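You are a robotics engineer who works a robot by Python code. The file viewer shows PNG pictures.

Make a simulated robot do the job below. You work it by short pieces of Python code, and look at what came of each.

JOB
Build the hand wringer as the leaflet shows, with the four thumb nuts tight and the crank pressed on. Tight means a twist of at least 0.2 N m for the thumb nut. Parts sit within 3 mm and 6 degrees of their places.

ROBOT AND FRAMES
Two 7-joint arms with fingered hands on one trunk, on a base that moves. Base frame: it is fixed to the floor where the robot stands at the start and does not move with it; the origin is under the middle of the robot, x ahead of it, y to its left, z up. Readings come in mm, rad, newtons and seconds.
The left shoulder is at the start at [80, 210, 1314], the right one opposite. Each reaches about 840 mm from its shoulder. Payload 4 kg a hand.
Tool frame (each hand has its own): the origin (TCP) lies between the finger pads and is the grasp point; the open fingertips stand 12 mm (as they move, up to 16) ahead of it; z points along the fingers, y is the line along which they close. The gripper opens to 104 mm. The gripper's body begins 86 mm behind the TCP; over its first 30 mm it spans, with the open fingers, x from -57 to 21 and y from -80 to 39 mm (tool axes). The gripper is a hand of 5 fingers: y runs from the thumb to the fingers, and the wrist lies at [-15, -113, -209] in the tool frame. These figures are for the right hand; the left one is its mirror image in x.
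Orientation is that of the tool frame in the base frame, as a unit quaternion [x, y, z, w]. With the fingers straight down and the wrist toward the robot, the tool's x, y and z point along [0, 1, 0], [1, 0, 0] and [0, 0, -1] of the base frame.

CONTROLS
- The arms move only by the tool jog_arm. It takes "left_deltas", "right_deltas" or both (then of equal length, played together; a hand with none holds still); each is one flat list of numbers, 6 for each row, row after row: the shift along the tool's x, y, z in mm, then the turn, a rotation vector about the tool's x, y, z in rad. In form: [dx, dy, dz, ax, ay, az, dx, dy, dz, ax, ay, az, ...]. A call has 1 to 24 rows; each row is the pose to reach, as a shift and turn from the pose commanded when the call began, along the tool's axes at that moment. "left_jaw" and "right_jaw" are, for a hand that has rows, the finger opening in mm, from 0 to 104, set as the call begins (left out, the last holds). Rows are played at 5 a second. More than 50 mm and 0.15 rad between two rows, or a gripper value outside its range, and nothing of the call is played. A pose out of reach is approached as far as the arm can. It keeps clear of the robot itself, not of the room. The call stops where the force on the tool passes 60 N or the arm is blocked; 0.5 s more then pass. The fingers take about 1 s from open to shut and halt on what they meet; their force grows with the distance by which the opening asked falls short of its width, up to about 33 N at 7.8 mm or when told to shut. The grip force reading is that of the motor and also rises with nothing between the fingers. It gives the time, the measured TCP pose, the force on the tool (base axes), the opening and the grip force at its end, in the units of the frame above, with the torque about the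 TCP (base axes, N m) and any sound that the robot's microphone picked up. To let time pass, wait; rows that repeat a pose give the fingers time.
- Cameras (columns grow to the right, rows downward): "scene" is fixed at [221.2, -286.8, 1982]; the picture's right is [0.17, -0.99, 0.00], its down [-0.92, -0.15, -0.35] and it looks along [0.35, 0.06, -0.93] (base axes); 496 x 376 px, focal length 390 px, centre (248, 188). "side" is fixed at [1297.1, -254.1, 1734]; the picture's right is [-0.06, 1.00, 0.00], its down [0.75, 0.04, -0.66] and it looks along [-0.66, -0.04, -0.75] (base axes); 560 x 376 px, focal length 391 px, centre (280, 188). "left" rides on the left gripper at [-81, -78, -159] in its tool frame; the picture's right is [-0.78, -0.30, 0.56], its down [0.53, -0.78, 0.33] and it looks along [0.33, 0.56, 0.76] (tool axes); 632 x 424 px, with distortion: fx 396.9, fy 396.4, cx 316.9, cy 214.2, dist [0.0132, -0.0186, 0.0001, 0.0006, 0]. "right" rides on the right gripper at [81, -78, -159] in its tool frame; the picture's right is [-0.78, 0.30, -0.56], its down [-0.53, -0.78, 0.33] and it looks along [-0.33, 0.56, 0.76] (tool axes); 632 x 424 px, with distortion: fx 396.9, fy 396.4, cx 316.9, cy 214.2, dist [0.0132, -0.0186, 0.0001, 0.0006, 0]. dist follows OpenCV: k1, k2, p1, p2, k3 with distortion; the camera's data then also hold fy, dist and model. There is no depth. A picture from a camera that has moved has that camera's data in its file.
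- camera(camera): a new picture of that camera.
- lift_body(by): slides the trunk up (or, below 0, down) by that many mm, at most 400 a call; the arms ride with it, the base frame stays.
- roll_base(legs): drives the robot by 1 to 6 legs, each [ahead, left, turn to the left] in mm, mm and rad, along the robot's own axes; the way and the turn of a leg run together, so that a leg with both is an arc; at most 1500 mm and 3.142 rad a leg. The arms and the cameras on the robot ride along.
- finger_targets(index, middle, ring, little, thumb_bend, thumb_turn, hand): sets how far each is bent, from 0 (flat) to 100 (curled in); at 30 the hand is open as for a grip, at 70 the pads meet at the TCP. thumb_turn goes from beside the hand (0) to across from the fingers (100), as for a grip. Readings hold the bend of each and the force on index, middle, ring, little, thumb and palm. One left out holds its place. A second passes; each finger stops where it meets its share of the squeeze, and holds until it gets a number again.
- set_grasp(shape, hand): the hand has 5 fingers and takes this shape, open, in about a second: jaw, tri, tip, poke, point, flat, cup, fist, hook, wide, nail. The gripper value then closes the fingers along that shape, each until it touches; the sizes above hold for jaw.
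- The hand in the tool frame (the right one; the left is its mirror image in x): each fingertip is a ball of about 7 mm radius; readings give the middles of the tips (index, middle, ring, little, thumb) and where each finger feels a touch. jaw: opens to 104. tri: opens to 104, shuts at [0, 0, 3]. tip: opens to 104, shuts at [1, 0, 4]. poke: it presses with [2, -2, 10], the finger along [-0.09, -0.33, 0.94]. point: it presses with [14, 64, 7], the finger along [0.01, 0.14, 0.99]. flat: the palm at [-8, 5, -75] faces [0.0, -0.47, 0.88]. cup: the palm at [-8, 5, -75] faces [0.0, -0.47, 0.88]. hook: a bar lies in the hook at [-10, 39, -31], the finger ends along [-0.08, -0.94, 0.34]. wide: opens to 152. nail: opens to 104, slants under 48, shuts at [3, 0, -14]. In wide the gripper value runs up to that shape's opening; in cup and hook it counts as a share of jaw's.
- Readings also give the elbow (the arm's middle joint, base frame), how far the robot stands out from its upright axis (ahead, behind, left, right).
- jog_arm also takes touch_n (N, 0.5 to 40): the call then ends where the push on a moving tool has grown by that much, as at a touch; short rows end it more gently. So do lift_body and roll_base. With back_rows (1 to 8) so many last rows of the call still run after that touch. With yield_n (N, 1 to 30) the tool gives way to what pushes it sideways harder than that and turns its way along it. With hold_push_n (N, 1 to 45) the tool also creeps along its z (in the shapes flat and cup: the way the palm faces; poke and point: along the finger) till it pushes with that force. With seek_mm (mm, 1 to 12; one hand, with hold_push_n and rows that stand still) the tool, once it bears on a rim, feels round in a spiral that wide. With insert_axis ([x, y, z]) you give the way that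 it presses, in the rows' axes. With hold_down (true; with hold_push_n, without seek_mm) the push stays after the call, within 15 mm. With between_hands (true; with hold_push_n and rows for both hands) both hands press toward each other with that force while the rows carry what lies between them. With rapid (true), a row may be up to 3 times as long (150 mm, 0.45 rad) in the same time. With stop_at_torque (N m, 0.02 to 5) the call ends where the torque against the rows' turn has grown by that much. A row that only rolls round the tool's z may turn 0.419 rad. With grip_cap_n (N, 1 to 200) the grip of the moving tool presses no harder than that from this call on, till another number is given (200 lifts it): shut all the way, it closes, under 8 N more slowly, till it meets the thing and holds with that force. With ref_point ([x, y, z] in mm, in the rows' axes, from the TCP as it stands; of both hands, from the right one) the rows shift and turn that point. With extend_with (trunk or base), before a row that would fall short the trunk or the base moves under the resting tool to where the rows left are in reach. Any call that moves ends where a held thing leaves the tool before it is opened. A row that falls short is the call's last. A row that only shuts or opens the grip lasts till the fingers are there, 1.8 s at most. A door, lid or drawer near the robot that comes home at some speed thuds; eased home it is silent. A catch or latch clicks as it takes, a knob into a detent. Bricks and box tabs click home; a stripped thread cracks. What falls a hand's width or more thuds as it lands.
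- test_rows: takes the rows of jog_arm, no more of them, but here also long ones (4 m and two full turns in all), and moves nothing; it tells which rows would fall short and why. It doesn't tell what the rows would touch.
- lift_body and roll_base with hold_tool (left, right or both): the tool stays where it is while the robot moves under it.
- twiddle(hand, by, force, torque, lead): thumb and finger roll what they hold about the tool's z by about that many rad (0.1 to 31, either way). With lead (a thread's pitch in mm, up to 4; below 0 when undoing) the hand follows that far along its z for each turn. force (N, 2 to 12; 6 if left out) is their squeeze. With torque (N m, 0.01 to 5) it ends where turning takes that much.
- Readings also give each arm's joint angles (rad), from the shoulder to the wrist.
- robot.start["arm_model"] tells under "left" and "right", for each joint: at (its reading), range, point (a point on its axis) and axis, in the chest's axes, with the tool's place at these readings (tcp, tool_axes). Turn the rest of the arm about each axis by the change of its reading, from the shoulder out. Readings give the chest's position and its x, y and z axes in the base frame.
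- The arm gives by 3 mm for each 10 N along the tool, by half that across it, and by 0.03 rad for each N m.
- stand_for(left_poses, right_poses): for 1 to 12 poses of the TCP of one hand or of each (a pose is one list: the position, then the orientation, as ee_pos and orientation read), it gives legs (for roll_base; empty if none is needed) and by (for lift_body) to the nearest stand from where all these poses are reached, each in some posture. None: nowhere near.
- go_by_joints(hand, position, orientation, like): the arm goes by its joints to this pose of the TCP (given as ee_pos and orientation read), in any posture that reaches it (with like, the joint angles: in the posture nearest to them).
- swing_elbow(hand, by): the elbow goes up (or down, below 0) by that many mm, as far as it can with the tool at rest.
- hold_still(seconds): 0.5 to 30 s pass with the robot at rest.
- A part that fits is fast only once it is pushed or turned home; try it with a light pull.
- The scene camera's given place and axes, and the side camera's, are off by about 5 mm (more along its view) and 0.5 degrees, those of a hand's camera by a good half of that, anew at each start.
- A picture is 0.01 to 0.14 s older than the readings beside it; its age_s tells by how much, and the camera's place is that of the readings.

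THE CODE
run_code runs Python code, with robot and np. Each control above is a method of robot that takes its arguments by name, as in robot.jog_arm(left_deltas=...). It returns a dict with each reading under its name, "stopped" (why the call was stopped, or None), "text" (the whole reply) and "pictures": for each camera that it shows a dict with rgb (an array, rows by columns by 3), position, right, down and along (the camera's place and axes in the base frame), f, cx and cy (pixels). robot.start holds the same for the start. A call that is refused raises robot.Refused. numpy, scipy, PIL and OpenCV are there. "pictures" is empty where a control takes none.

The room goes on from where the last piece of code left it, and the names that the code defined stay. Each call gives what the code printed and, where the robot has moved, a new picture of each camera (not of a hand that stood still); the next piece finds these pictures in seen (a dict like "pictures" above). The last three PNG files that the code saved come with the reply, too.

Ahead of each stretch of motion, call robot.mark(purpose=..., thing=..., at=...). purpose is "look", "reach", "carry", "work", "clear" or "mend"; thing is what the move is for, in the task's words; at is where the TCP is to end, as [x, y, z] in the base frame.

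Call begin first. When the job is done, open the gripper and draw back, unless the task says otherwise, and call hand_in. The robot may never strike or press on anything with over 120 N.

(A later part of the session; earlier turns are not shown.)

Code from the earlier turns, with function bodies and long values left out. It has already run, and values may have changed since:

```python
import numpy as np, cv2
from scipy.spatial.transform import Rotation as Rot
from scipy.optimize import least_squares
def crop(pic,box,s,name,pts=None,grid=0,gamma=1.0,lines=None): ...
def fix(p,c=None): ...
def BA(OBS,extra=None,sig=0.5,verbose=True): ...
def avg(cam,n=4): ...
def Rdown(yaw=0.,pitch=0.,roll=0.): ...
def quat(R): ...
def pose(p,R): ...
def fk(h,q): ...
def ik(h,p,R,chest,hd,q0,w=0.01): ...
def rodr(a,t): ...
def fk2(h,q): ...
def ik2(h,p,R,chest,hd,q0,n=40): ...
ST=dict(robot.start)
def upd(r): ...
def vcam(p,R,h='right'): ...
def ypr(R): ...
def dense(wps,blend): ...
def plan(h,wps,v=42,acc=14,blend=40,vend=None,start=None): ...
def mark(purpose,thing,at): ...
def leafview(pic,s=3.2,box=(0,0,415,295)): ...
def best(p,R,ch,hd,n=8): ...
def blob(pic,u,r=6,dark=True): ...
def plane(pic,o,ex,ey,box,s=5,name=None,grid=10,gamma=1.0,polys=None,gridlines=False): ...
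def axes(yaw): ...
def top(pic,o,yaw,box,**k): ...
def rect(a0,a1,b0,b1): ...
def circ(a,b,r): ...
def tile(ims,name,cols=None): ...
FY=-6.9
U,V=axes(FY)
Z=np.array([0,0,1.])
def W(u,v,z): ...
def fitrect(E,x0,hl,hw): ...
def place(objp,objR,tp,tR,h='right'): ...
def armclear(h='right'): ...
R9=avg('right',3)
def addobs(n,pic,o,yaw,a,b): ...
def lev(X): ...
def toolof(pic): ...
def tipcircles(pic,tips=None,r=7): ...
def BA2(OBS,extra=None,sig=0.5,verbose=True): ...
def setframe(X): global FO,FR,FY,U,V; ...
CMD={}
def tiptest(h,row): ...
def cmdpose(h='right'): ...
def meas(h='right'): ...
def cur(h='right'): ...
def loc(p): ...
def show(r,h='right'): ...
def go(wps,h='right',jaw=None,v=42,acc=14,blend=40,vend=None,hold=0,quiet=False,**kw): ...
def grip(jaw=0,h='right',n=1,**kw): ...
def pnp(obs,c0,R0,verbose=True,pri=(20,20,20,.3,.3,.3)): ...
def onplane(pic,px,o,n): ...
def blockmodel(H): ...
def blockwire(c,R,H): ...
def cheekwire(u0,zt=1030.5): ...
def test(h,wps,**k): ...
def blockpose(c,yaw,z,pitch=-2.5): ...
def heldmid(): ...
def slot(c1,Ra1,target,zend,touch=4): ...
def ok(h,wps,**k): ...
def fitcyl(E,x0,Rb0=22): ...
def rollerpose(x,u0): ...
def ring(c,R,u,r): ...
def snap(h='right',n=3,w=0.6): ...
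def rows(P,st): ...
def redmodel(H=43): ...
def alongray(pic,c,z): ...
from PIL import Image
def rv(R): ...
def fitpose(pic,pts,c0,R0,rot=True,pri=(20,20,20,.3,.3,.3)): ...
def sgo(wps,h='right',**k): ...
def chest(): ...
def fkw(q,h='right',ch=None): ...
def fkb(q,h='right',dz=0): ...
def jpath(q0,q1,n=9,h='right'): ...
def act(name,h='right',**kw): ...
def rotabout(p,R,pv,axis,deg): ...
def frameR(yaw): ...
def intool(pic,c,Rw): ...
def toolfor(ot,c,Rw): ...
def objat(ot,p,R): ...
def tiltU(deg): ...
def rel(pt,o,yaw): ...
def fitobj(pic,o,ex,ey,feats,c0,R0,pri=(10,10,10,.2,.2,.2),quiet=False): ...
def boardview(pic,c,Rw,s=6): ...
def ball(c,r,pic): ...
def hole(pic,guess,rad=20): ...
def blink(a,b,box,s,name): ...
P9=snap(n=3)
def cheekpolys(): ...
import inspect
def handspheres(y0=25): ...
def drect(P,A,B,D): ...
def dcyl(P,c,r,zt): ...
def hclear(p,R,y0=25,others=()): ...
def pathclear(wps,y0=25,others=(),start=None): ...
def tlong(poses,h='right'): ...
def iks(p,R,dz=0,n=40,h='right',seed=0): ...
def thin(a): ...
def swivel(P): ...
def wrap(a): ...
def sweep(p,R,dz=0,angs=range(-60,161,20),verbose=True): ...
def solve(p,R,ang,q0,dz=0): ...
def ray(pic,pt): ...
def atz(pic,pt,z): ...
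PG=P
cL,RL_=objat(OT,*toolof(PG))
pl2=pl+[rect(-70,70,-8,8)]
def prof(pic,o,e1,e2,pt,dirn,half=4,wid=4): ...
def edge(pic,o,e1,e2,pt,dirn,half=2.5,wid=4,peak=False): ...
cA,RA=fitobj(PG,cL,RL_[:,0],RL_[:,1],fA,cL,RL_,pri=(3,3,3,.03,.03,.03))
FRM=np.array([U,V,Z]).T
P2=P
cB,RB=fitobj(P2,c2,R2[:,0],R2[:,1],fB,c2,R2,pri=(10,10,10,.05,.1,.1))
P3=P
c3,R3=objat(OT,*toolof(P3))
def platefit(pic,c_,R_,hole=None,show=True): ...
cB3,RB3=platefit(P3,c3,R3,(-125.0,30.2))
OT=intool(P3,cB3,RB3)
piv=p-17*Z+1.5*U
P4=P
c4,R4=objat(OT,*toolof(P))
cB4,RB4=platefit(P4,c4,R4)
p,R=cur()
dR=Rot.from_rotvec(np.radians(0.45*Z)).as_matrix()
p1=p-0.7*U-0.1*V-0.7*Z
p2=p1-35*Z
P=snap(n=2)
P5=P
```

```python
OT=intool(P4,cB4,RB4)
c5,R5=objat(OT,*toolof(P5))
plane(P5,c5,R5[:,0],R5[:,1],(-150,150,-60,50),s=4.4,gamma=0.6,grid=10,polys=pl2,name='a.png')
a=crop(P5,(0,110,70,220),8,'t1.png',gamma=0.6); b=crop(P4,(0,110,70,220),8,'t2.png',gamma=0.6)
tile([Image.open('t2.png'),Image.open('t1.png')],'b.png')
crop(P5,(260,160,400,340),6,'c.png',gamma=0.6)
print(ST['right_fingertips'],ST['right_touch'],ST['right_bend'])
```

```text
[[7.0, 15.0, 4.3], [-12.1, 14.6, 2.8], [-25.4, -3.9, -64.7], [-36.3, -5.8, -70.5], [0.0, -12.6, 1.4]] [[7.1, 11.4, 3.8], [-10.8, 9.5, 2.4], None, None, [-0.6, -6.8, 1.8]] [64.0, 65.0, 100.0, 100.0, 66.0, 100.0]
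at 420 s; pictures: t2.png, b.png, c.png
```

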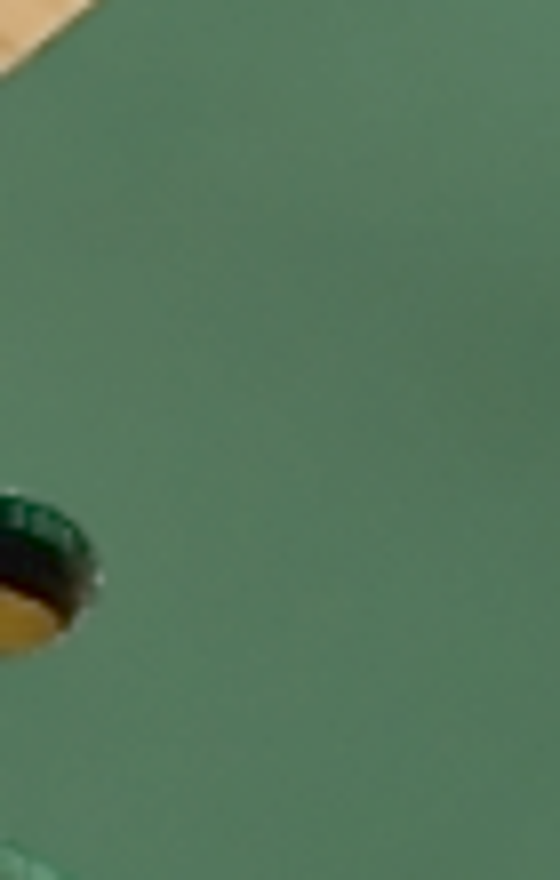

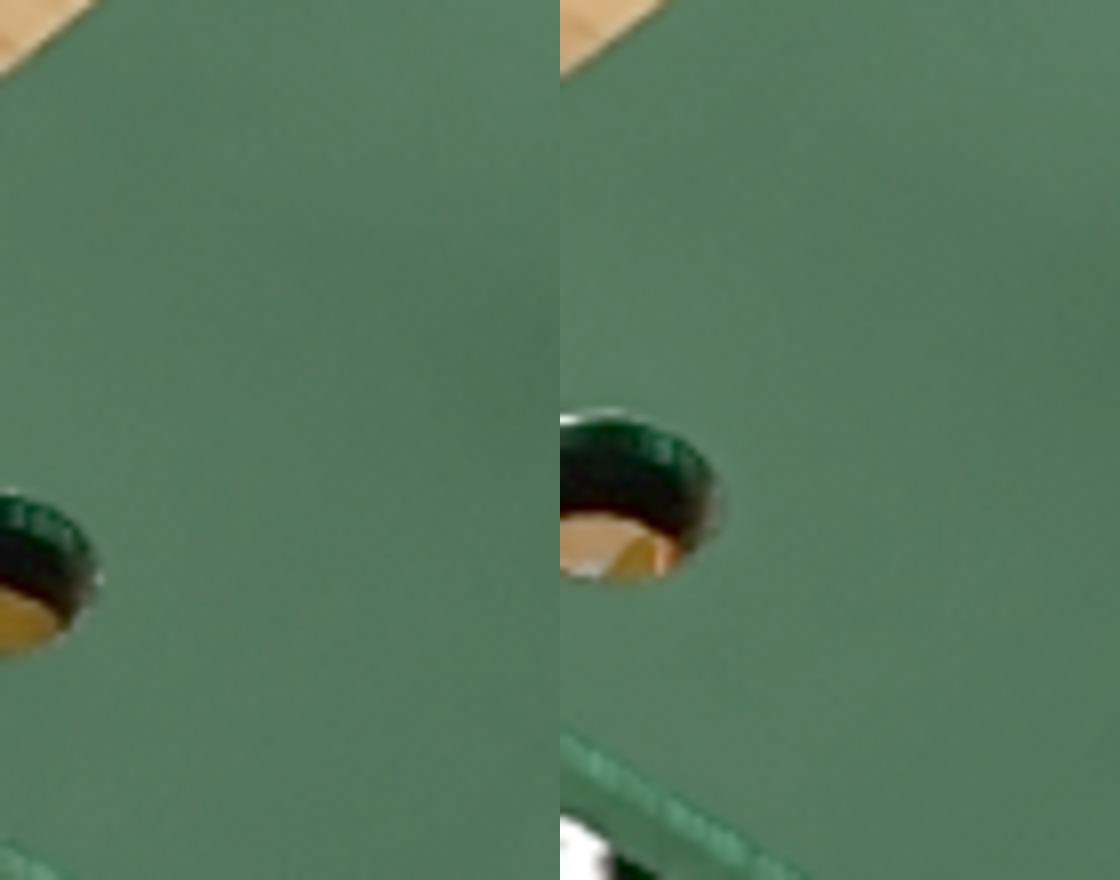

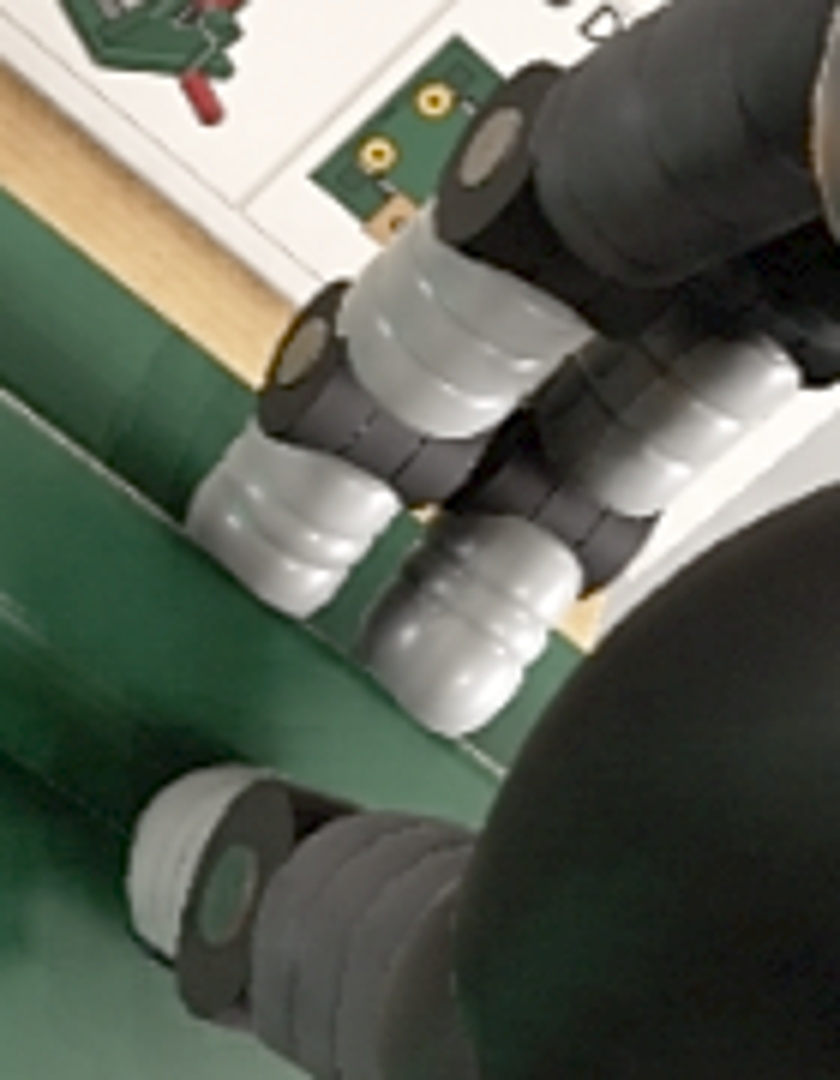

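```python
Rg_=Rot.from_rotvec(np.radians(-1.8*Z)).as_matrix()@R5
cB5,RB5=platefit(P5,c5,Rg_)
plane(P5,cB5,RB5[:,0],RB5[:,1],(-150,150,-60,50),s=4.4,gamma=0.6,grid=10,polys=pl2,name='a.png')
print('cream',[edge(P5,W(0,0,942.5),U,V,(u,-22),(0,1),2.5).round(2) for u in(-100,-50,0,50,80)])
print('cheek',edge(P5,W(-125,0,1030.5),U,V,(7.2,-32),(1,0),2,2))
for pic,c_ in ((PG,cA),(P2,cB),(P3,cB3),(P4,cB4),(P5,cB5)): print(intool(pic,c_,np.eye(3))[0])
sd=avg('side',4)
L=[]
for u in(-125,125):
    for v in(-28,28): L.append(np.array([W(u,v,1030.5),W(u,v,1060.5)]))
cs=[cB5+RB5@np.array([a_,b_,0]) for a_,b_ in((-140,-37.5),(140,-37.5),(140,37.5),(-140,37.5),(-140,-37.5))]
L.append(np.array(cs))
crop(fix(sd,'side') if 'c' in inspect.signature(fix).parameters else sd,(130,105,280,175),8,'c.png',gamma=0.7,lines=L)
```

```text
far [[-133.0, 38.0], [-100.0, 37.9], [-70.0, 37.9], [-30.0, 37.9]]
nb [[-90.0, -40.07], [-60.0, -40.2], [-20.0, -40.43], [20.0, -40.56], [55.0, -40.79]]
hd [[-58.0, 20.4], [-40.0, 20.39], [-20.0, 20.37]]
lf [[-139.6, 5.0], [-139.4, 30.0]]
rt [[139.1, -10.0], [139.3, 0.0], [139.3, 10.0], [139.5, 20.0]]
res [-0.3 -0.2  0.1  0.4 -0.  -0.  -0.1 -0.1 -0.2  0.1  0.1  0.2 -0.   0.1 -0.2 -0.  -0.   0.2]
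[  -0.45   -0.46 1073.55] [ 0.19  1.23 -1.93]
[[-124.6, 31.8, 1066.8], [-126.5, -24.2, 1066.7], [125.2, 23.4, 1061.4], [123.3, -32.6, 1061.3]]
cream [array([-100. ,  -20.8]), array([-50. , -21.2]), array([  0. , -21.6]), array([ 50. , -21.9]), array([ 80. , -22.2])]
cheek [  6.7 -32. ]
[-1.04  0.67 14.35]
[-0.79 -0.77 18.24]
[-0.57 -0.77 18.21]
[-0.65 -0.76 18.27]
[-1.41 -0.98 18.29]
Traceback (most recent call last):
  File "code227", line 13, in <module>
    crop(fix(sd,'side') if 'c' in inspect.signature(fix).parameters else sd,(130,105,280,175),8,'c.png',gamma=0.7,lines=L)
         ~~~^^^^^^^^^^^
numpy._core._exceptions._UFuncNoLoopError: ufunc 'matmul' did not contain a loop with signature matching types (dtype('float64'), dtype('<U3')) -> None
at 420 s; pictures: a.png
```

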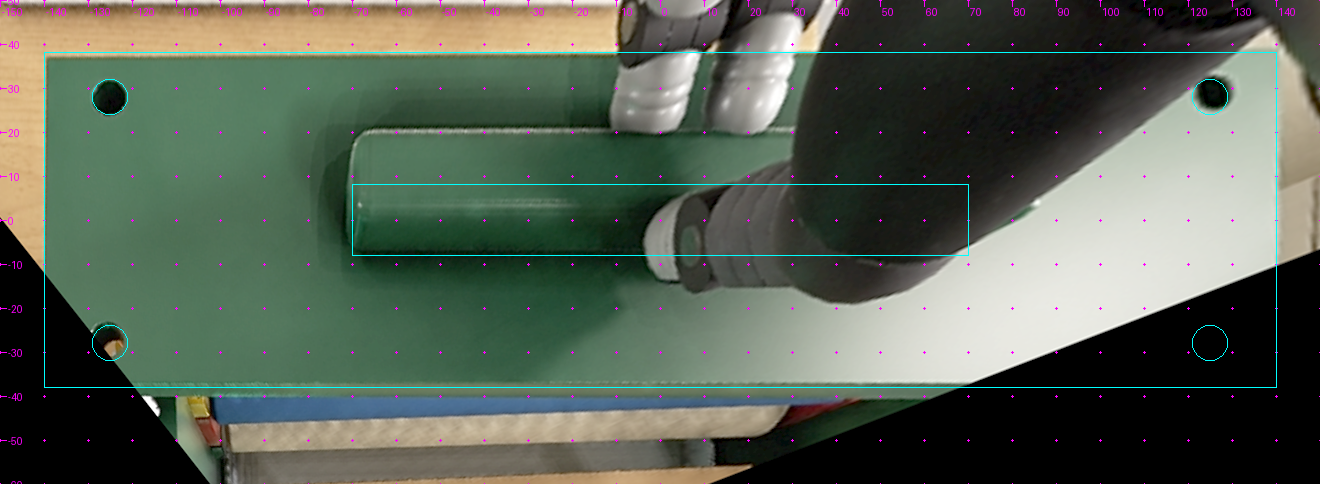

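```python
def frameinpic(pic):
    cr=np.array([edge(pic,W(0,0,942.5),U,V,(u,-22),(0,1),2.5) for u in(-100,-50,0,50,80)])
    k,b=np.polyfit(cr[:,0],cr[:,1],1)
    ch=edge(pic,W(-125,0,1030.5),U,V,(7.2,-32),(1,0),2,2)[0]
    return ch-7.8,b+21.3,np.degrees(k)+0.1
def plateerr(pic,c,R):
    fu,fv,fy=frameinpic(pic); l=loc(c); y=np.degrees(Rot.from_matrix(FRM.T@R).as_rotvec())[2]
    return np.array([fu-l[0],fv-l[1],fy-y])
def corrected(e,dz=0):
    p,R=cur(); dR=Rot.from_rotvec(np.radians(e[2]*Z)).as_matrix(); piv=p-17*Z+1.5*U
    return piv+dR@(p-piv)+e[0]*U+e[1]*V+dz*Z,dR@R
e=plateerr(P5,cB5,RB5); print(e)
OT=intool(P5,cB5,RB5)
r=sgo([corrected(e)],v=3,acc=2)
P6=snap(n=2)
cB6,RB6=platefit(P6,*objat(OT,*toolof(P6)),show=False)
e=plateerr(P6,cB6,RB6); print(e)
if abs(e[0])<1.5 and abs(e[1])<1.5 and abs(e[2])<0.7:
    OT=intool(P6,cB6,RB6)
    p1,R1=corrected(e,-0.3)
    r=sgo([(p1,R1,0.3),(p1-8*Z,R1)],v=2.5,acc=2,hold=2)
    P7=snap(n=2)
    cB7,RB7=platefit(P7,*objat(OT,*toolof(P7)),show=False)
    print(plateerr(P7,cB7,RB7),ST['right_mean force'],ST['right_fingertips'])
    blink(P6,P7,(0,40,480,424),2.2,'c.png')
```

```text
[-0.65  0.19  1.59]
t 421.0 | cmd [ 523.38 -517.92 1090.9 ] loc [  -2.86    0.25 1090.9 ] ypr [-4.4 -1.7 -3.2] read-cmd [-1.28  0.42  1.  ] [-0.01  0.18 -0.35] 
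    F [-0.1, -1.2, -5.3] T [0.03, -0.04, -0.1] w 13.1 ff [15.9, 11.5, 0.0, 0.0, 27.4, 0.1] elbow [291.7, -287.2, 1129.5]
    pic-cmd [-1.6   0.02  1.65] [ 0.01  0.13 -0.35]
res [-0.2 -0.1  0.1  0.2  0.  -0.  -0.2 -0.  -0.1  0.1  0.1  0.2 -0.   0.1 -0.1 -0.2 -0.   0.3]
[   0.01   -0.89 1073.64] [ 0.32  1.16 -1.4 ]
[[-124.4, 30.2, 1066.8], [-125.8, -25.8, 1066.5], [125.4, 24.1, 1061.8], [124.1, -31.9, 1061.5]]
[-0.51  0.26  1.37]
at 421 s; pictures: scene, side
```

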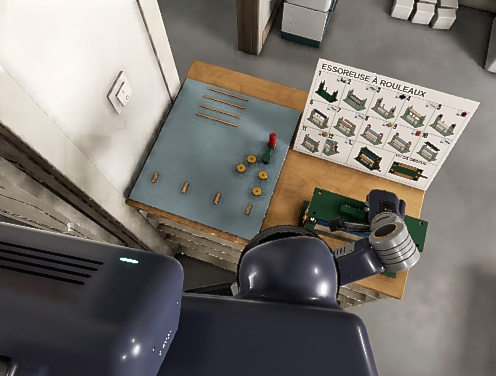

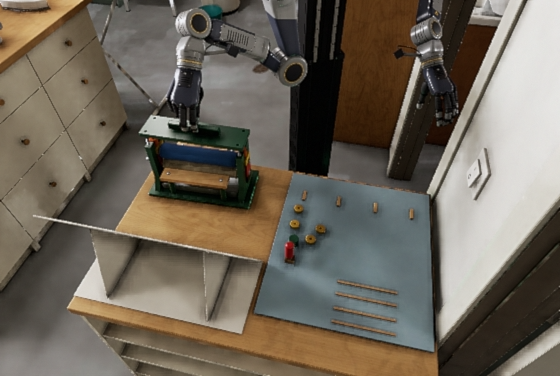

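```python
P6b=snap(n=6)
cBG,RBG=platefit(PG,cL,RL_,(-125,27.8),show=False); print('bias',RL_.T@(cBG-cL),np.degrees(Rot.from_matrix(RL_.T@RBG).as_rotvec()))
ims=[]
for pic,c_,R_ in ((P4,cB4,RB4),(P5,cB5,RB5),(P6b,cB6,RB6)):
    cam=R_.T@(fix(pic)['position']-c_); po=[circ(-125,-28,4)]
    for d_ in (10,14):
        k=d_/(-0+cam[2]+d_); po.append(circ(-125+(cam[0]+125)*k,-28+(cam[1]+28)*k,4*(1-k)))
    ims.append(plane(pic,c_,R_[:,0],R_[:,1],(-132,-108,-46,-20),s=18,gamma=0.6,grid=2,polys=po))
    print(cam)
tile(ims,'a.png')
```

```text
pic-cmd [-1.6   0.02  1.65] [ 0.01  0.13 -0.35]
res [-0.4 -0.1 -0.2 -0.1 -0.7 -0.5 -0.3 -0.3 -0.   0.9  0.9  1.   0.   0.1 -2.8  1.6 -1.3  2.2  0.3 -0.2]
[-498.1   201.75  882.9 ] [ 1.69 -0.54 -3.17]
[[-621.3, 236.9, 873.2], [-624.4, 181.0, 871.5], [-371.7, 223.0, 875.3], [-374.8, 167.1, 873.6]]
bias [-0.83  0.12 -1.1 ] [ 1.7  -0.49 -0.33]
[-89.83 -85.29 166.89]
[-89.03 -88.1  166.13]
[-87.77 -88.85 166.72]
at 421 s; pictures: a.png
```

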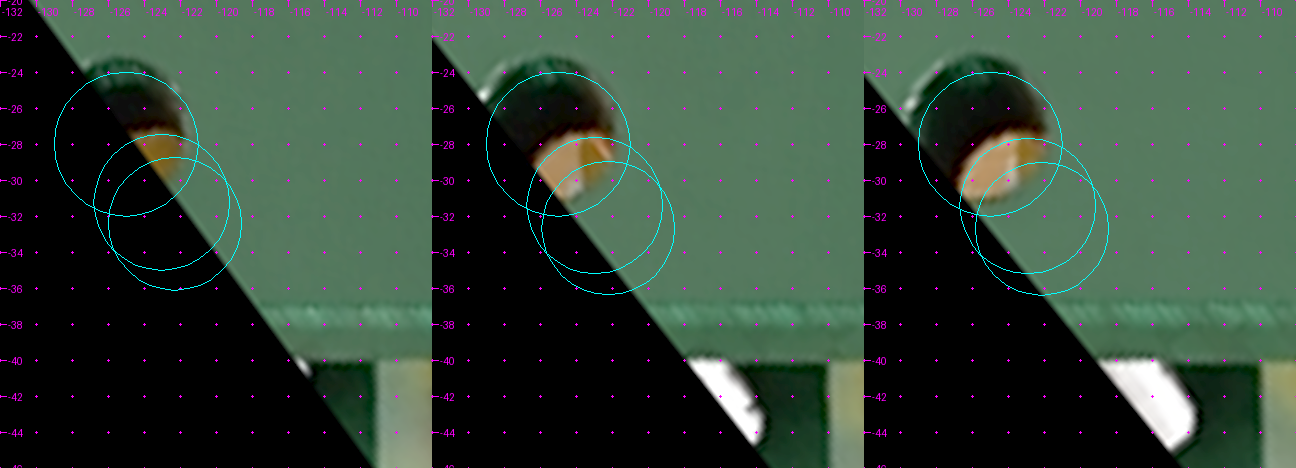

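```python
ims=[]
for bx,h_ in (((-133,-117,20,36),(-125,28)),((-133,-117,-36,-20),(-125,-28)),((117,133,20,36),(125,28))):
    ims.append(plane(P6b,cB6,RB6[:,0],RB6[:,1],bx,s=26,gamma=0.6,grid=2,polys=[circ(*h_,4)]))
tile(ims,'a.png')
B=(P6b,cB6,RB6[:,0],RB6[:,1])
far=[edge(*B,(u,38),(0,1),2) for u in(-133,-100,-70,-30)]
nb=[edge(*B,(u,-40),(0,1),1.2) for u in(-90,-60,-20,20,55)]
nt=[edge(*B,(u,-37.5),(0,1),1.2,peak=True) for u in(-100,-60,-20,20,55)]
lf=[edge(*B,(-140,v),(1,0),2) for v in(5,18,30)]
rt=[edge(*B,(139,v),(1,0),4,3) for v in(-5,5,15,25)]
for n_,x in (('far',far),('nb',nb),('nt',nt),('lf',lf),('rt',rt)): print(n_,np.array(x).round(2).tolist())
top(P6b,W(-125,0,1030.5),FY,(-10,20,-45,-20),s=26,gamma=0.6,grid=2,polys=cheekpolys()+[circ(0,-28,3)],name='b.png')
```

```text
far [[-133.0, 37.3], [-100.0, 37.4], [-70.0, 37.5], [-30.0, 37.7]]
nb [[-90.0, -40.3], [-60.0, -40.3], [-20.0, -40.5], [20.0, -40.6], [55.0, -40.8]]
nt [[-100.0, -37.3], [-60.0, -37.7], [-20.0, -36.8], [20.0, -36.3], [55.0, -36.3]]
lf [[-140.0, 5.0], [-139.9, 18.0], [-139.8, 30.0]]
rt [[140.0, -5.0], [139.8, 5.0], [140.1, 15.0], [140.2, 25.0]]
at 421 s; pictures: a.png, b.png
```

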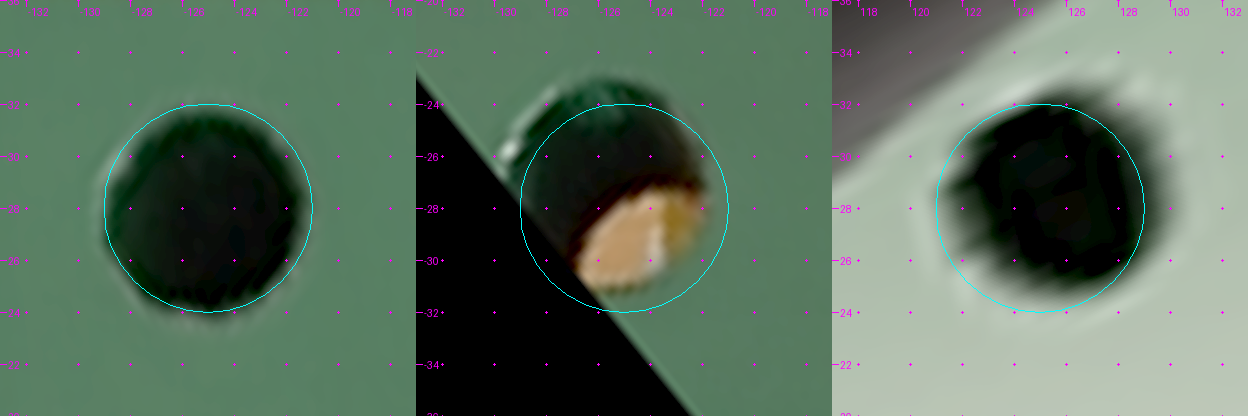

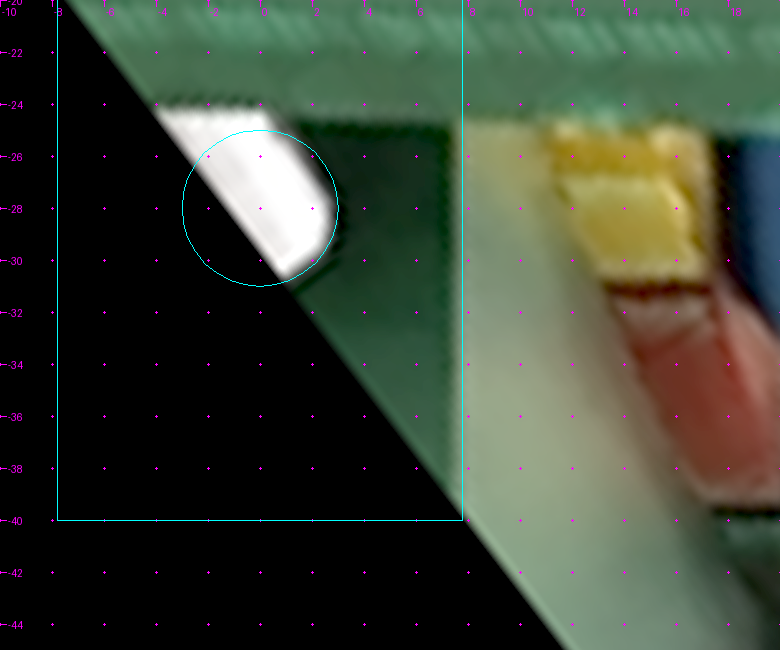

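```python
def fitplate2(pic,o,R0,holes,far,nb,lf,rt,fixed=None):
    cam=fix(pic)['position']; e1,e2=R0[:,0],R0[:,1]
    def f(x):
        Rr=Rot.from_rotvec(x[3:6]).as_matrix()@R0; c=o+x[:3]; hw,hl,th=x[6:] if fixed is None else fixed
        def q(a,z=0):
            d=Rr.T@(o+a[0]*e1+a[1]*e2-cam); s=Rr.T@(cam-c); return s+d*(z-s[2])/d[2]
        r=[]
        for a,m in holes: r+=list((q(a)[:2]-m)*1.5)
        r+=[q(a)[1]-hw for a in far]+[q(a,-th)[1]+hw for a in nb]+[q(a)[0]+hl for a in lf]+[q(a)[0]-hl for a in rt]
        r+=[(x[6]-38)*.1,(x[7]-140)*.1,(x[8]-10.5)*.3]
        r+=list(np.degrees(Rot.from_matrix(FRM.T@Rr).as_rotvec())[:2]*0.3)
        return np.array(r)
    s=least_squares(f,np.r_[np.zeros(6),38,140,10.5]); x=s.x
    c=o+x[:3]; R=Rot.from_rotvec(x[3:6]).as_matrix()@R0
    print('res',s.fun.round(1),'size',x[6:])
    print(loc(c),np.degrees(Rot.from_matrix(FRM.T@R).as_rotvec()))
    print([loc(c+R@np.array([*h_,-x[8]])).round(1).tolist() for h_ in((-125,28),(-125,-28),(125,28),(125,-28))])
    return c,R,x[6:]
holes=[((-125.1,27.7),(-125,28)),((-125.7,-27.05),(-125,-28)),((125.6,28.5),(125,28))]
c7,R7,SZ=fitplate2(P6b,cB6,RB6,holes,far,nb,lf,rt)
print(frameinpic(P6b))
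```

```text
res [ 0.3 -0.1  0.1  0.3  0.4  0.1 -0.  -0.1 -0.1 -0.  -0.1 -0.  -0.   0.  -0.  -0.2 -0.2 -0.2  0.  -0.3 -0.1 -0.2 -0.  -0.   0.2  0.1  0.1] size [ 37.78 139.69  11.2 ]
[  -1.28   -0.01 1072.53] [ 0.47  0.19 -1.92]
[[-125.3, 32.3, 1062.0], [-127.2, -23.7, 1061.5], [124.6, 23.9, 1061.1], [122.7, -32.1, 1060.7]]
(np.float64(-0.49999999999999734), np.float64(-0.6287054409005499), np.float64(-0.024696255600705458))
at 421 s; pictures: none, as the robot has not moved
```

```python
def platefit2(pic,c_,R_):
    B=(pic,c_,R_[:,0],R_[:,1])
    far=[edge(*B,(u,37.8),(0,1),3.2) for u in(-133,-100,-70,-30)]
    sl=np.polyfit([x[0] for x in far],[x[1] for x in far],1)
    nb=[edge(*B,(u,np.polyval(sl,u)-78.7),(0,1),1.3) for u in(-90,-60,-20,20,55)]
    lf=[edge(*B,(-139.7,v),(1,0),2) for v in(5,18,30)]
    rt=[edge(*B,(139.7,v),(1,0),4,3) for v in(-5,5,15,25)]
    c,R,_=fitplate2(pic,c_,R_,[],far,nb,lf,rt,fixed=SZ)
    return c,R
print('check on P4:'); c_,R_=objat(intool(P4,cB4,RB4),*toolof(P4)); platefit2(P4,c_-2*Z,Rot.from_rotvec(np.radians(-.5*Z-1*V)).as_matrix()@R_)
OT=intool(P6b,c7,R7)
e=plateerr(P6b,c7,R7); print(e)
p,R=cur()
p1,R1=corrected(e*[1,1,0.7],3.5)
mark('mend','top plate',p1)
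r=sgo([(p+3*Z,R,1),(p1,R1)],v=2.5,acc=2)
P8=snap(n=3)
c8,R8=platefit2(P8,*objat(OT,*toolof(P8)))
e=plateerr(P8,c8,R8); print(e)
ims=[]
for bx,h_ in (((-133,-117,20,36),(-125,28)),((-133,-117,-36,-20),(-125,-28)),((117,133,20,36),(125,28))):
    ims.append(plane(P8,c8,R8[:,0],R8[:,1],bx,s=26,gamma=0.6,grid=2,polys=[circ(*h_,4)]))
tile(ims,'a.png')
print(ST['right_fingertips'])
```

```text
check on P4:
res [-0.1  0.   0.1  0.  -0.  -0.  -0.   0.1 -0.1 -0.   0.   0.  -0.  -0.1  0.1 -0.   0.   0.   0.   0.1  0. ] size [ 38.  140.   10.5]
[  -1.06    0.43 1072.98] [ 0.37  0.09 -0.88]
[[-125.6, 30.4, 1062.9], [-126.5, -25.6, 1062.5], [124.3, 26.6, 1062.5], [123.5, -29.4, 1062.1]]
[ 0.78 -0.62  1.9 ]
t 422.1 | cmd [ 522.64 -518.61 1094.4 ] loc [  -2.08   -0.41 1094.4 ] ypr [-3.1 -1.7 -3.2] read-cmd [-0.64  1.11 -0.3 ] [ 0.21  0.13 -0.29] 
    F [-0.6, -0.5, -8.0] T [0.04, 0.02, 0.05] w 11.1 ff [10.6, 15.6, 0.1, 0.1, 25.9, 0.0] elbow [286.7, -300.4, 1127.8]
    pic-cmd [ 0.35 -0.47  1.4 ] [ 0.26  0.16 -0.  ]
res [-0.1  0.2 -1.9  1.9  0.6  1.1 -0.6 -1.  -0.3  1.6  0.4 -1.9  1.1  0.6 -1.5 -0.3  0.   0.   0.  -1.5  0.8] size [ 38.  140.   10.5]
[   2.33   -3.44 1080.14] [-5.01  2.72 -0.53]
[[-122.8, 25.0, 1073.1], [-123.2, -30.8, 1078.0], [126.9, 22.1, 1061.4], [126.5, -33.7, 1066.3]]
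[-4.13  2.66  1.55]
[[8.9, 13.4, 4.2], [-9.0, 16.1, 3.8], [-25.4, -3.9, -64.7], [-36.3, -5.8, -70.5], [-3.3, -12.6, 1.6]]
at 422 s; pictures: scene, right, side, a.png
```

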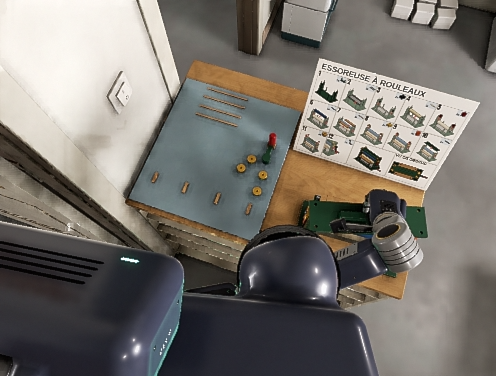

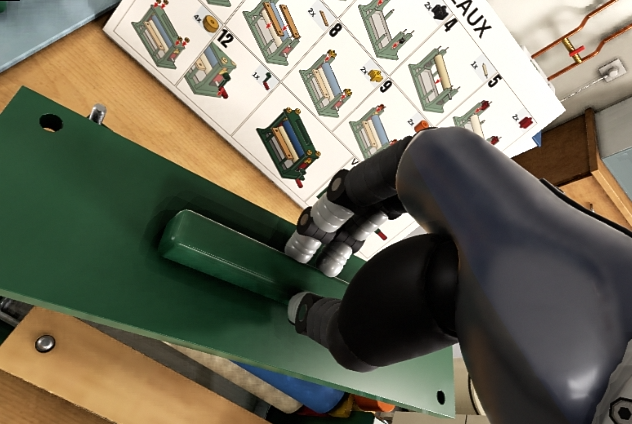

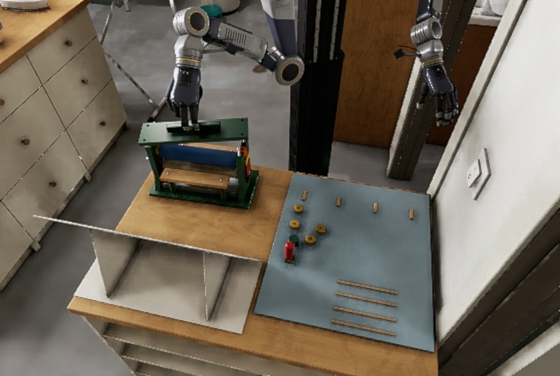

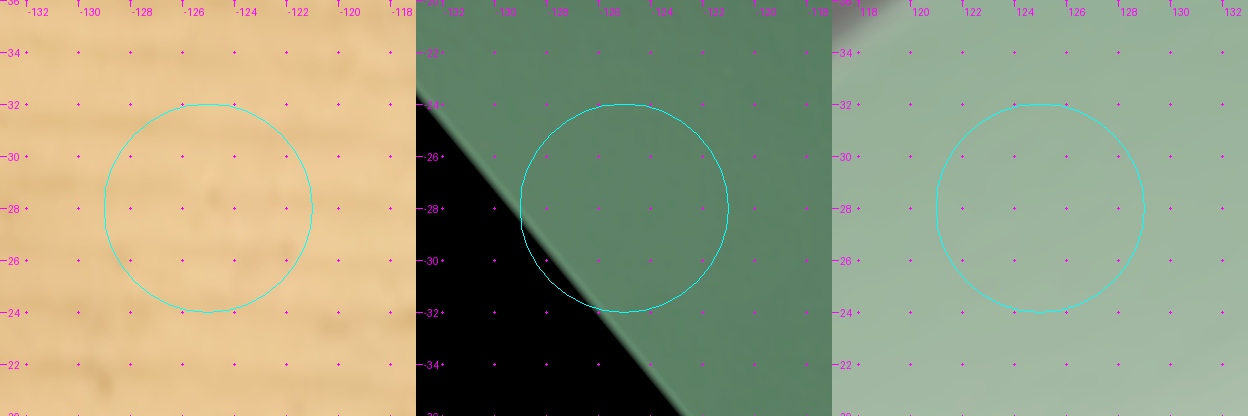

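```python
c_,R_=objat(OT,*toolof(P8))
R_=FRM@Rot.from_rotvec([0,0,np.radians(10)]).as_matrix()
plane(P8,c_,R_[:,0],R_[:,1],(-150,150,-60,60),s=4.4,gamma=0.6,grid=10,polys=pl2,name='a.png')
blink(P8,seen['right'],(0,40,480,424),2.2,'c.png')
print(loc(c_))
```

```text
[  -0.4     0.56 1075.88]
at 422 s; pictures: a.png, c.png
```

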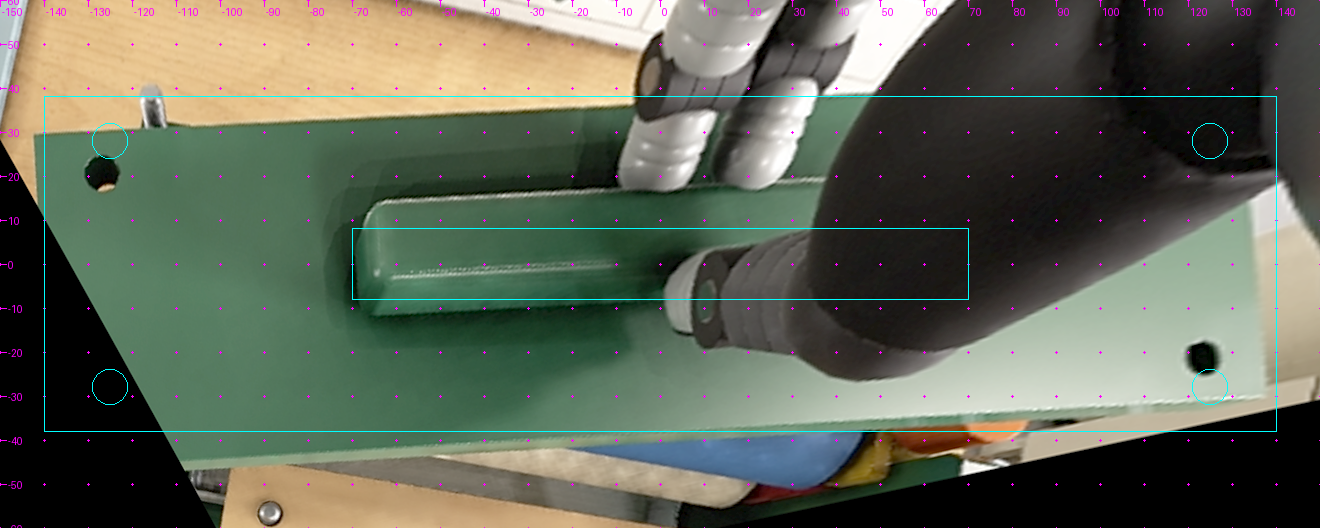

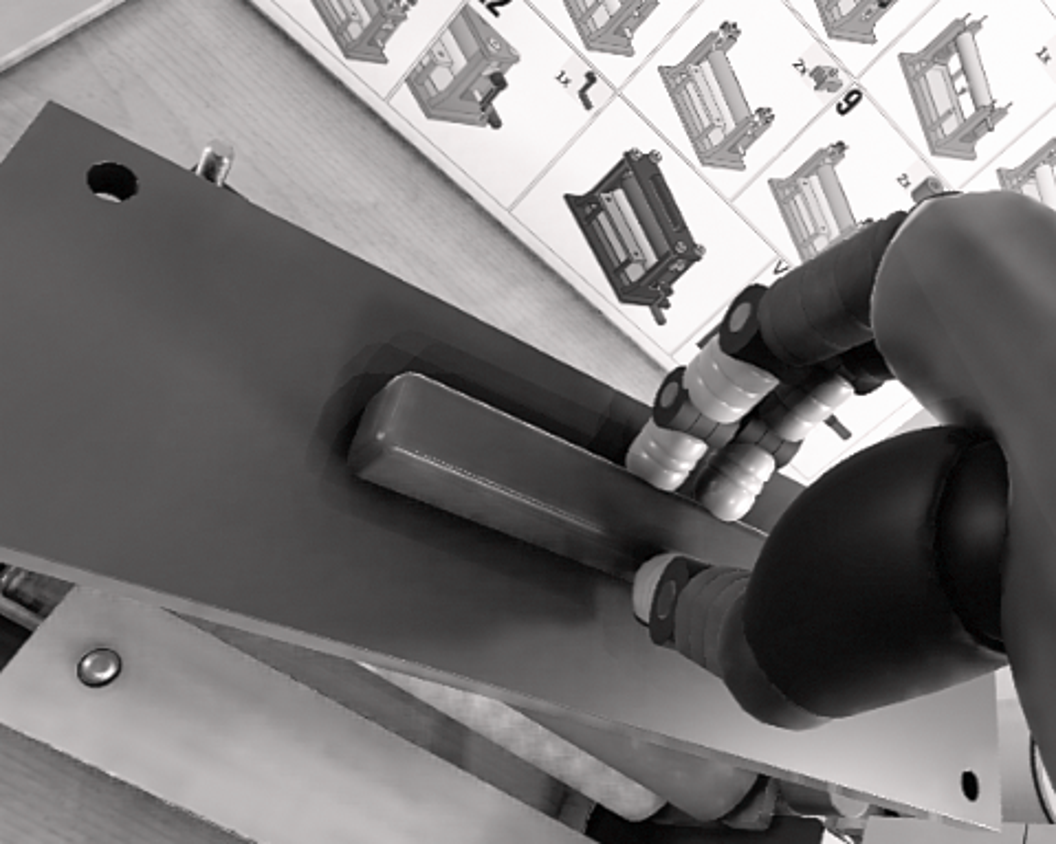

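```python
R_=FRM@Rot.from_rotvec([0,0,np.radians(13.1)]).as_matrix(); c_=c_+R_@np.array([-1.5,-0.5,0])
B=(P8,c_,R_[:,0],R_[:,1])
far=[edge(*B,(u,37.6),(0,1),2.5) for u in(-133,-95,-70,-30)]
nb=[edge(*B,(u,-40),(0,1),2.0) for u in(-100,-70,-30,5,35)]
lf=[edge(*B,(-139.7,v),(1,0),2,2) for v in(24,32)]
rt=[edge(*B,(139,v),(1,0),4,3) for v in(-30,-20,-10,0)]
for n_,x in (('far',far),('nb',nb),('lf',lf),('rt',rt)): print(n_,np.array(x).round(2).tolist())
ims=[]
for bx,h_ in (((-133,-117,20,36),(-125,28)),((117,133,-36,-20),(125,-28))):
    ims.append(plane(P8,c_,R_[:,0],R_[:,1],bx,s=26,gamma=0.6,grid=2,polys=[circ(*h_,4)]))
ims.append(top(P8,W(-125,28,1060.5),FY,(-8,8,-8,8),s=26,gamma=0.6,grid=2,polys=[circ(0,0,3)]))
tile(ims,'a.png')
c8,R8,_=fitplate2(P8,c_,R_,[],far,nb,lf,rt,fixed=SZ)
plane(P8,c8,R8[:,0],R8[:,1],(-150,150,-60,60),s=4.4,gamma=0.6,grid=10,polys=pl2,name='b.png')
cKeep,RKeep=c_,R_
```

```text
far [[-133.0, 37.8], [-95.0, 37.7], [-70.0, 37.5], [-30.0, 37.3]]
nb [[-100.0, -40.4], [-70.0, -40.2], [-30.0, -40.0], [5.0, -39.7], [35.0, -39.6]]
lf [[-139.2, 24.0], [-139.3, 32.0]]
rt [[137.1, -30.0], [137.0, -20.0], [136.4, -10.0], [136.0, 0.0]]
res [ 0.   0.1 -0.  -0.  -0.  -0.  -0.   0.1 -0.   0.  -0.  -0.   0.2 -0.1 -0.2  0.   0.   0.  -0.3  0.3] size [ 38.  140.   10.5]
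[  -0.58    0.03 1075.55] [-1.04  1.14 13.66]
[[-128.8, -2.5, 1067.3], [-115.6, -56.9, 1068.2], [114.1, 56.5, 1061.9], [127.3, 2.1, 1062.8]]
at 422 s; pictures: a.png, b.png
```

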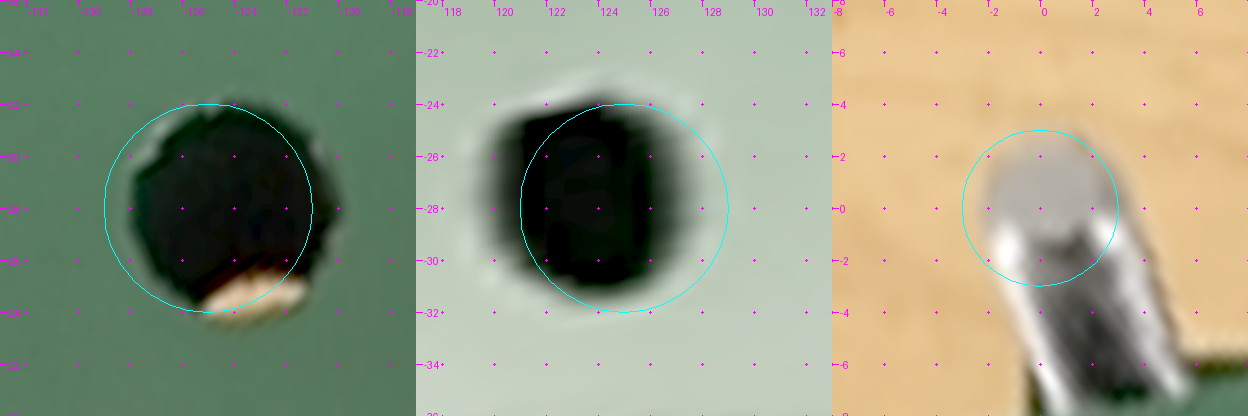

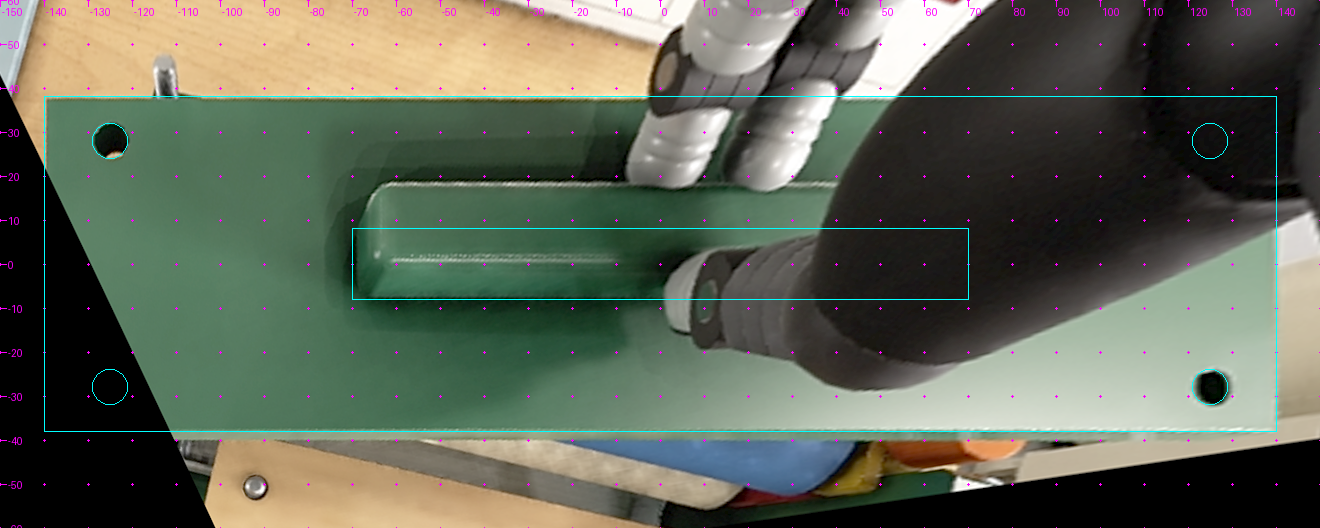

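```python
OT=intool(P8,c8,R8)
p,R=cur(); pp,Rpp=toolof(P8)
Rt=FRM@Rot.from_rotvec([0,0,np.radians(-0.1)]).as_matrix()
ct=W(0.2,0.2,1078)
tp_,TR_=toolfor(OT,ct,Rt); tp_=tp_+(p-pp); TR_=TR_@Rpp.T@R
print(loc(tp_),ypr(TR_))
# my own slow rows: smoothstep over 10 rows
def slow(q,Q,n,h='right',first=None,**kw):
    p,R=cur(h); d=R.T@(q-p); w=Rot.from_matrix(R.T@Q).as_rotvec(); rows=[]
    for i in range(1,n+1):
        t=i/n; s=t*t*(3-2*t); sd_=s if first is None else min(1,(i/first))
        rows+=list(d*sd_)+list(w*s)
    return rows
rows=slow(tp_,TR_,10,first=3)
print(robot.test_rows(right_deltas=[float(x) for x in rows])['text'][:80])
import dis
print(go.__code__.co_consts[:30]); print(type(CMD),CMD.keys() if hasattr(CMD,'keys') else CMD)
print(CMD['right'])
```

```text
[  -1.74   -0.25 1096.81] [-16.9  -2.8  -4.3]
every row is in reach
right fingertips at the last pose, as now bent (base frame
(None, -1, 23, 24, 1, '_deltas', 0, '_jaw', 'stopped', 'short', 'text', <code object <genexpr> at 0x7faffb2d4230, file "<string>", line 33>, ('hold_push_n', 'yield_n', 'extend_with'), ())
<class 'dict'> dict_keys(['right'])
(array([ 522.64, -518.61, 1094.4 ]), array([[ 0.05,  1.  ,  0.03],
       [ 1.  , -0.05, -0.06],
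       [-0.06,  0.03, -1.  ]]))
at 422 s; pictures: scene, side
```

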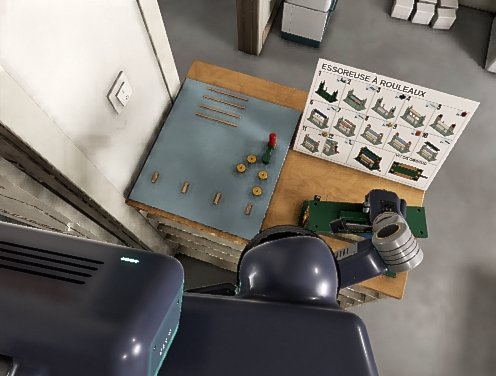

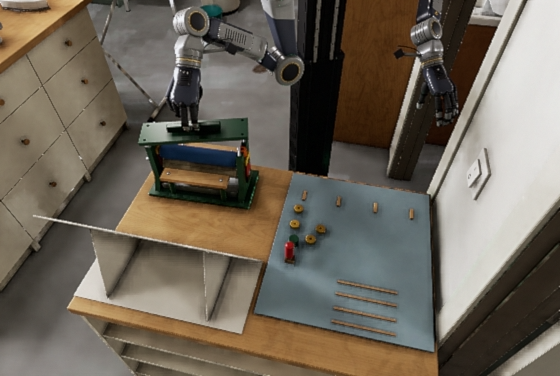

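```python
p,R=cur()
wps=[(p+2.2*Z,R,1.5),(tp_,TR_)]
print(ok('right',wps,v=10,acc=3))
r=sgo(wps,v=10,acc=3)
P9=snap(n=3)
blink(P8,P9,(0,40,480,424),2.2,'c.png')
c9,R9=platefit2(P9,*objat(OT,*toolof(P9)))
e=plateerr(P9,c9,R9); print(e,frameinpic(P9))
plane(P9,c9,R9[:,0],R9[:,1],(-150,150,-60,60),s=4.4,gamma=0.6,grid=10,polys=pl2,name='b.png')
print(ST['right_fingertips'])
```

```text
Traceback (most recent call last):
  File "code236", line 3, in <module>
    print(ok('right',wps,v=10,acc=3))
          ~~^^^^^^^^^^^^^^^^^^^^^^^^
  File "code58", line 4, in ok
    t=robot.test_rows(**{h+'_deltas':rows([P[i] for i in idx],cur(h))})['text'].split('\n')[0]; return len(P),t
                                     ~~~~^^^^^^^^^^^^^^^^^^^^^^^^^^^^
TypeError: 'list' object is not callable
at 422 s; pictures: none, as the robot has not moved
```

```python
def rows(poses,start):
    p0,R0=start[0],start[1]; out=[]
    for q in poses:
        out+=list(R0.T@(np.array(q[0],float)-p0))+list(Rot.from_matrix(R0.T@q[1]).as_rotvec())
    return [float(x) for x in out]
import io,types
s=io.StringIO(); dis.dis(go,file=s); t_=s.getvalue(); i=t_.find('rows'); print(t_[i-200:i+1200])
def gl(code):
    out={i.argval for i in dis.get_instructions(code) if i.opname=='LOAD_GLOBAL'}
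    for k in code.co_consts:
        if isinstance(k,types.CodeType): out|=gl(k)
    return out
for n in ['go','ok','grip','_act','_snap','plan','dense','upd','show','cur','meas','proj','fix','toolof','top','plane','crop','tile','onz','tri','W','loc','fkb','fkw','fk2','armclear','avg','ypr','quat']:
    f=globals().get(n)
    if isinstance(f,types.FunctionType): print(n,{k:type(globals()[k]).__name__ for k in gl(f.__code__) if k in globals()})
```

```text
_SLICE
               STORE_FAST_LOAD_FAST   241 (ch, h)
               LOAD_CONST               5 ('_deltas')
               BINARY_OP                0 (+)
               LOAD_GLOBAL              9 (rows + NULL)
               LOAD_FAST_LOAD_FAST    251 (ch, st)
               CALL                     2
               BUILD_MAP                1
               STORE_FAST              16 (a)

  31           LOAD_FAST                2 (jaw)
               POP_JUMP_IF_NONE        14 (to L2)
               LOAD_FAST               14 (c)
               LOAD_CONST               6 (0)
               COMPARE_OP              88 (bool(==))
               POP_JUMP_IF_FALSE        8 (to L2)
               LOAD_FAST                2 (jaw)
               LOAD_FAST               16 (a)
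               LOAD_FAST                1 (h)
               LOAD_CONST               7 ('_jaw')
               BINARY_OP                0 (+)
               STORE_SUBSCR

  32   L2:     LOAD_GLOBAL             11 (upd + NULL)
               LOAD_GLOBAL             12 (robot)
               LOAD_ATTR               14 (jog_arm)
               PUSH_NULL
               LOAD_CONST              13 (())
               BUILD_MAP                0
               LOAD_FAST               16 (a)
               DICT_MERGE               1
               LOAD_DEREF               9 (kw)
               DICT_MERGE               
go {'robot': 'Robot', 'show': 'function', 'CMD': 'dict', 'cur': 'function', 'upd': 'function', 'rows': 'function', 'plan': 'function'}
ok {'cur': 'function', 'rows': 'function', 'np': 'module', 'robot': 'Robot', 'plan': 'function'}
grip {'show': 'function', 'CMD': 'dict', 'upd': 'function', 'robot': 'Robot'}
_act {'show': 'function', 'CMD': 'dict', 'upd': 'function', 'robot': 'Robot'}
_snap {'LOG': 'list', 'avg': 'function', 'toolof': 'function', 'np': 'module', 'MOUNT': 'dict', 'cur': 'function', 'Rot': 'type', 'ST': 'dict'}
plan {'cur': 'function', 'dense': 'function', 'np': 'module'}
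dense {'np': 'module', 'Rot': 'type'}
upd {'ST': 'dict'}
show {'LOG': 'list', 'ypr': 'function', 'loc': 'function', 'cur': 'function', 'np': 'module', 'Rot': 'type', 'meas': 'function'}
cur {'cmdpose': 'function', 'CMD': 'dict'}
meas {'Rot': 'type', 'ST': 'dict', 'np': 'module'}
proj {'Rof': 'function', 'np': 'module'}
fix {'Rof': 'function', 'CAL': 'dict', 'np': 'module', 'Rot': 'type'}
toolof {'MOUNT': 'dict', 'Rof': 'function', 'np': 'module'}
top {'plane': 'function', 'axes': 'function'}
plane {'ImageDraw': 'module', 'cv2': 'module', 'proj': 'function', 'Image': 'module', 'np': 'module', 'fix': 'function'}
crop {'ImageDraw': 'module', 'np': 'module', 'proj': 'function', 'Image': 'module'}
tile {'Image': 'module'}
onz {'ray': 'function'}
tri {'ray': 'function', 'proj': 'function', 'np': 'module'}
W {'FO': 'ndarray', 'Z': 'ndarray', 'V': 'ndarray', 'U': 'ndarray'}
loc {'np': 'module', 'FO': 'ndarray', 'FR': 'ndarray'}
fkb {'fkw': 'function', 'np': 'module'}
fkw {'fk2': 'function', 'chest': 'function', 'np': 'module'}
fk2 {'rodr': 'function', 'MM': 'dict', 'np': 'module'}
armclear {'W': 'function', 'np': 'module', 'fk2': 'function', 'ST': 'dict'}
avg {'np': 'module', 'robot': 'Robot'}
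ypr {'Rot': 'type', 'np': 'module'}
quat {'Rot': 'type'}
at 422 s; pictures: none, as the robot has not moved
```

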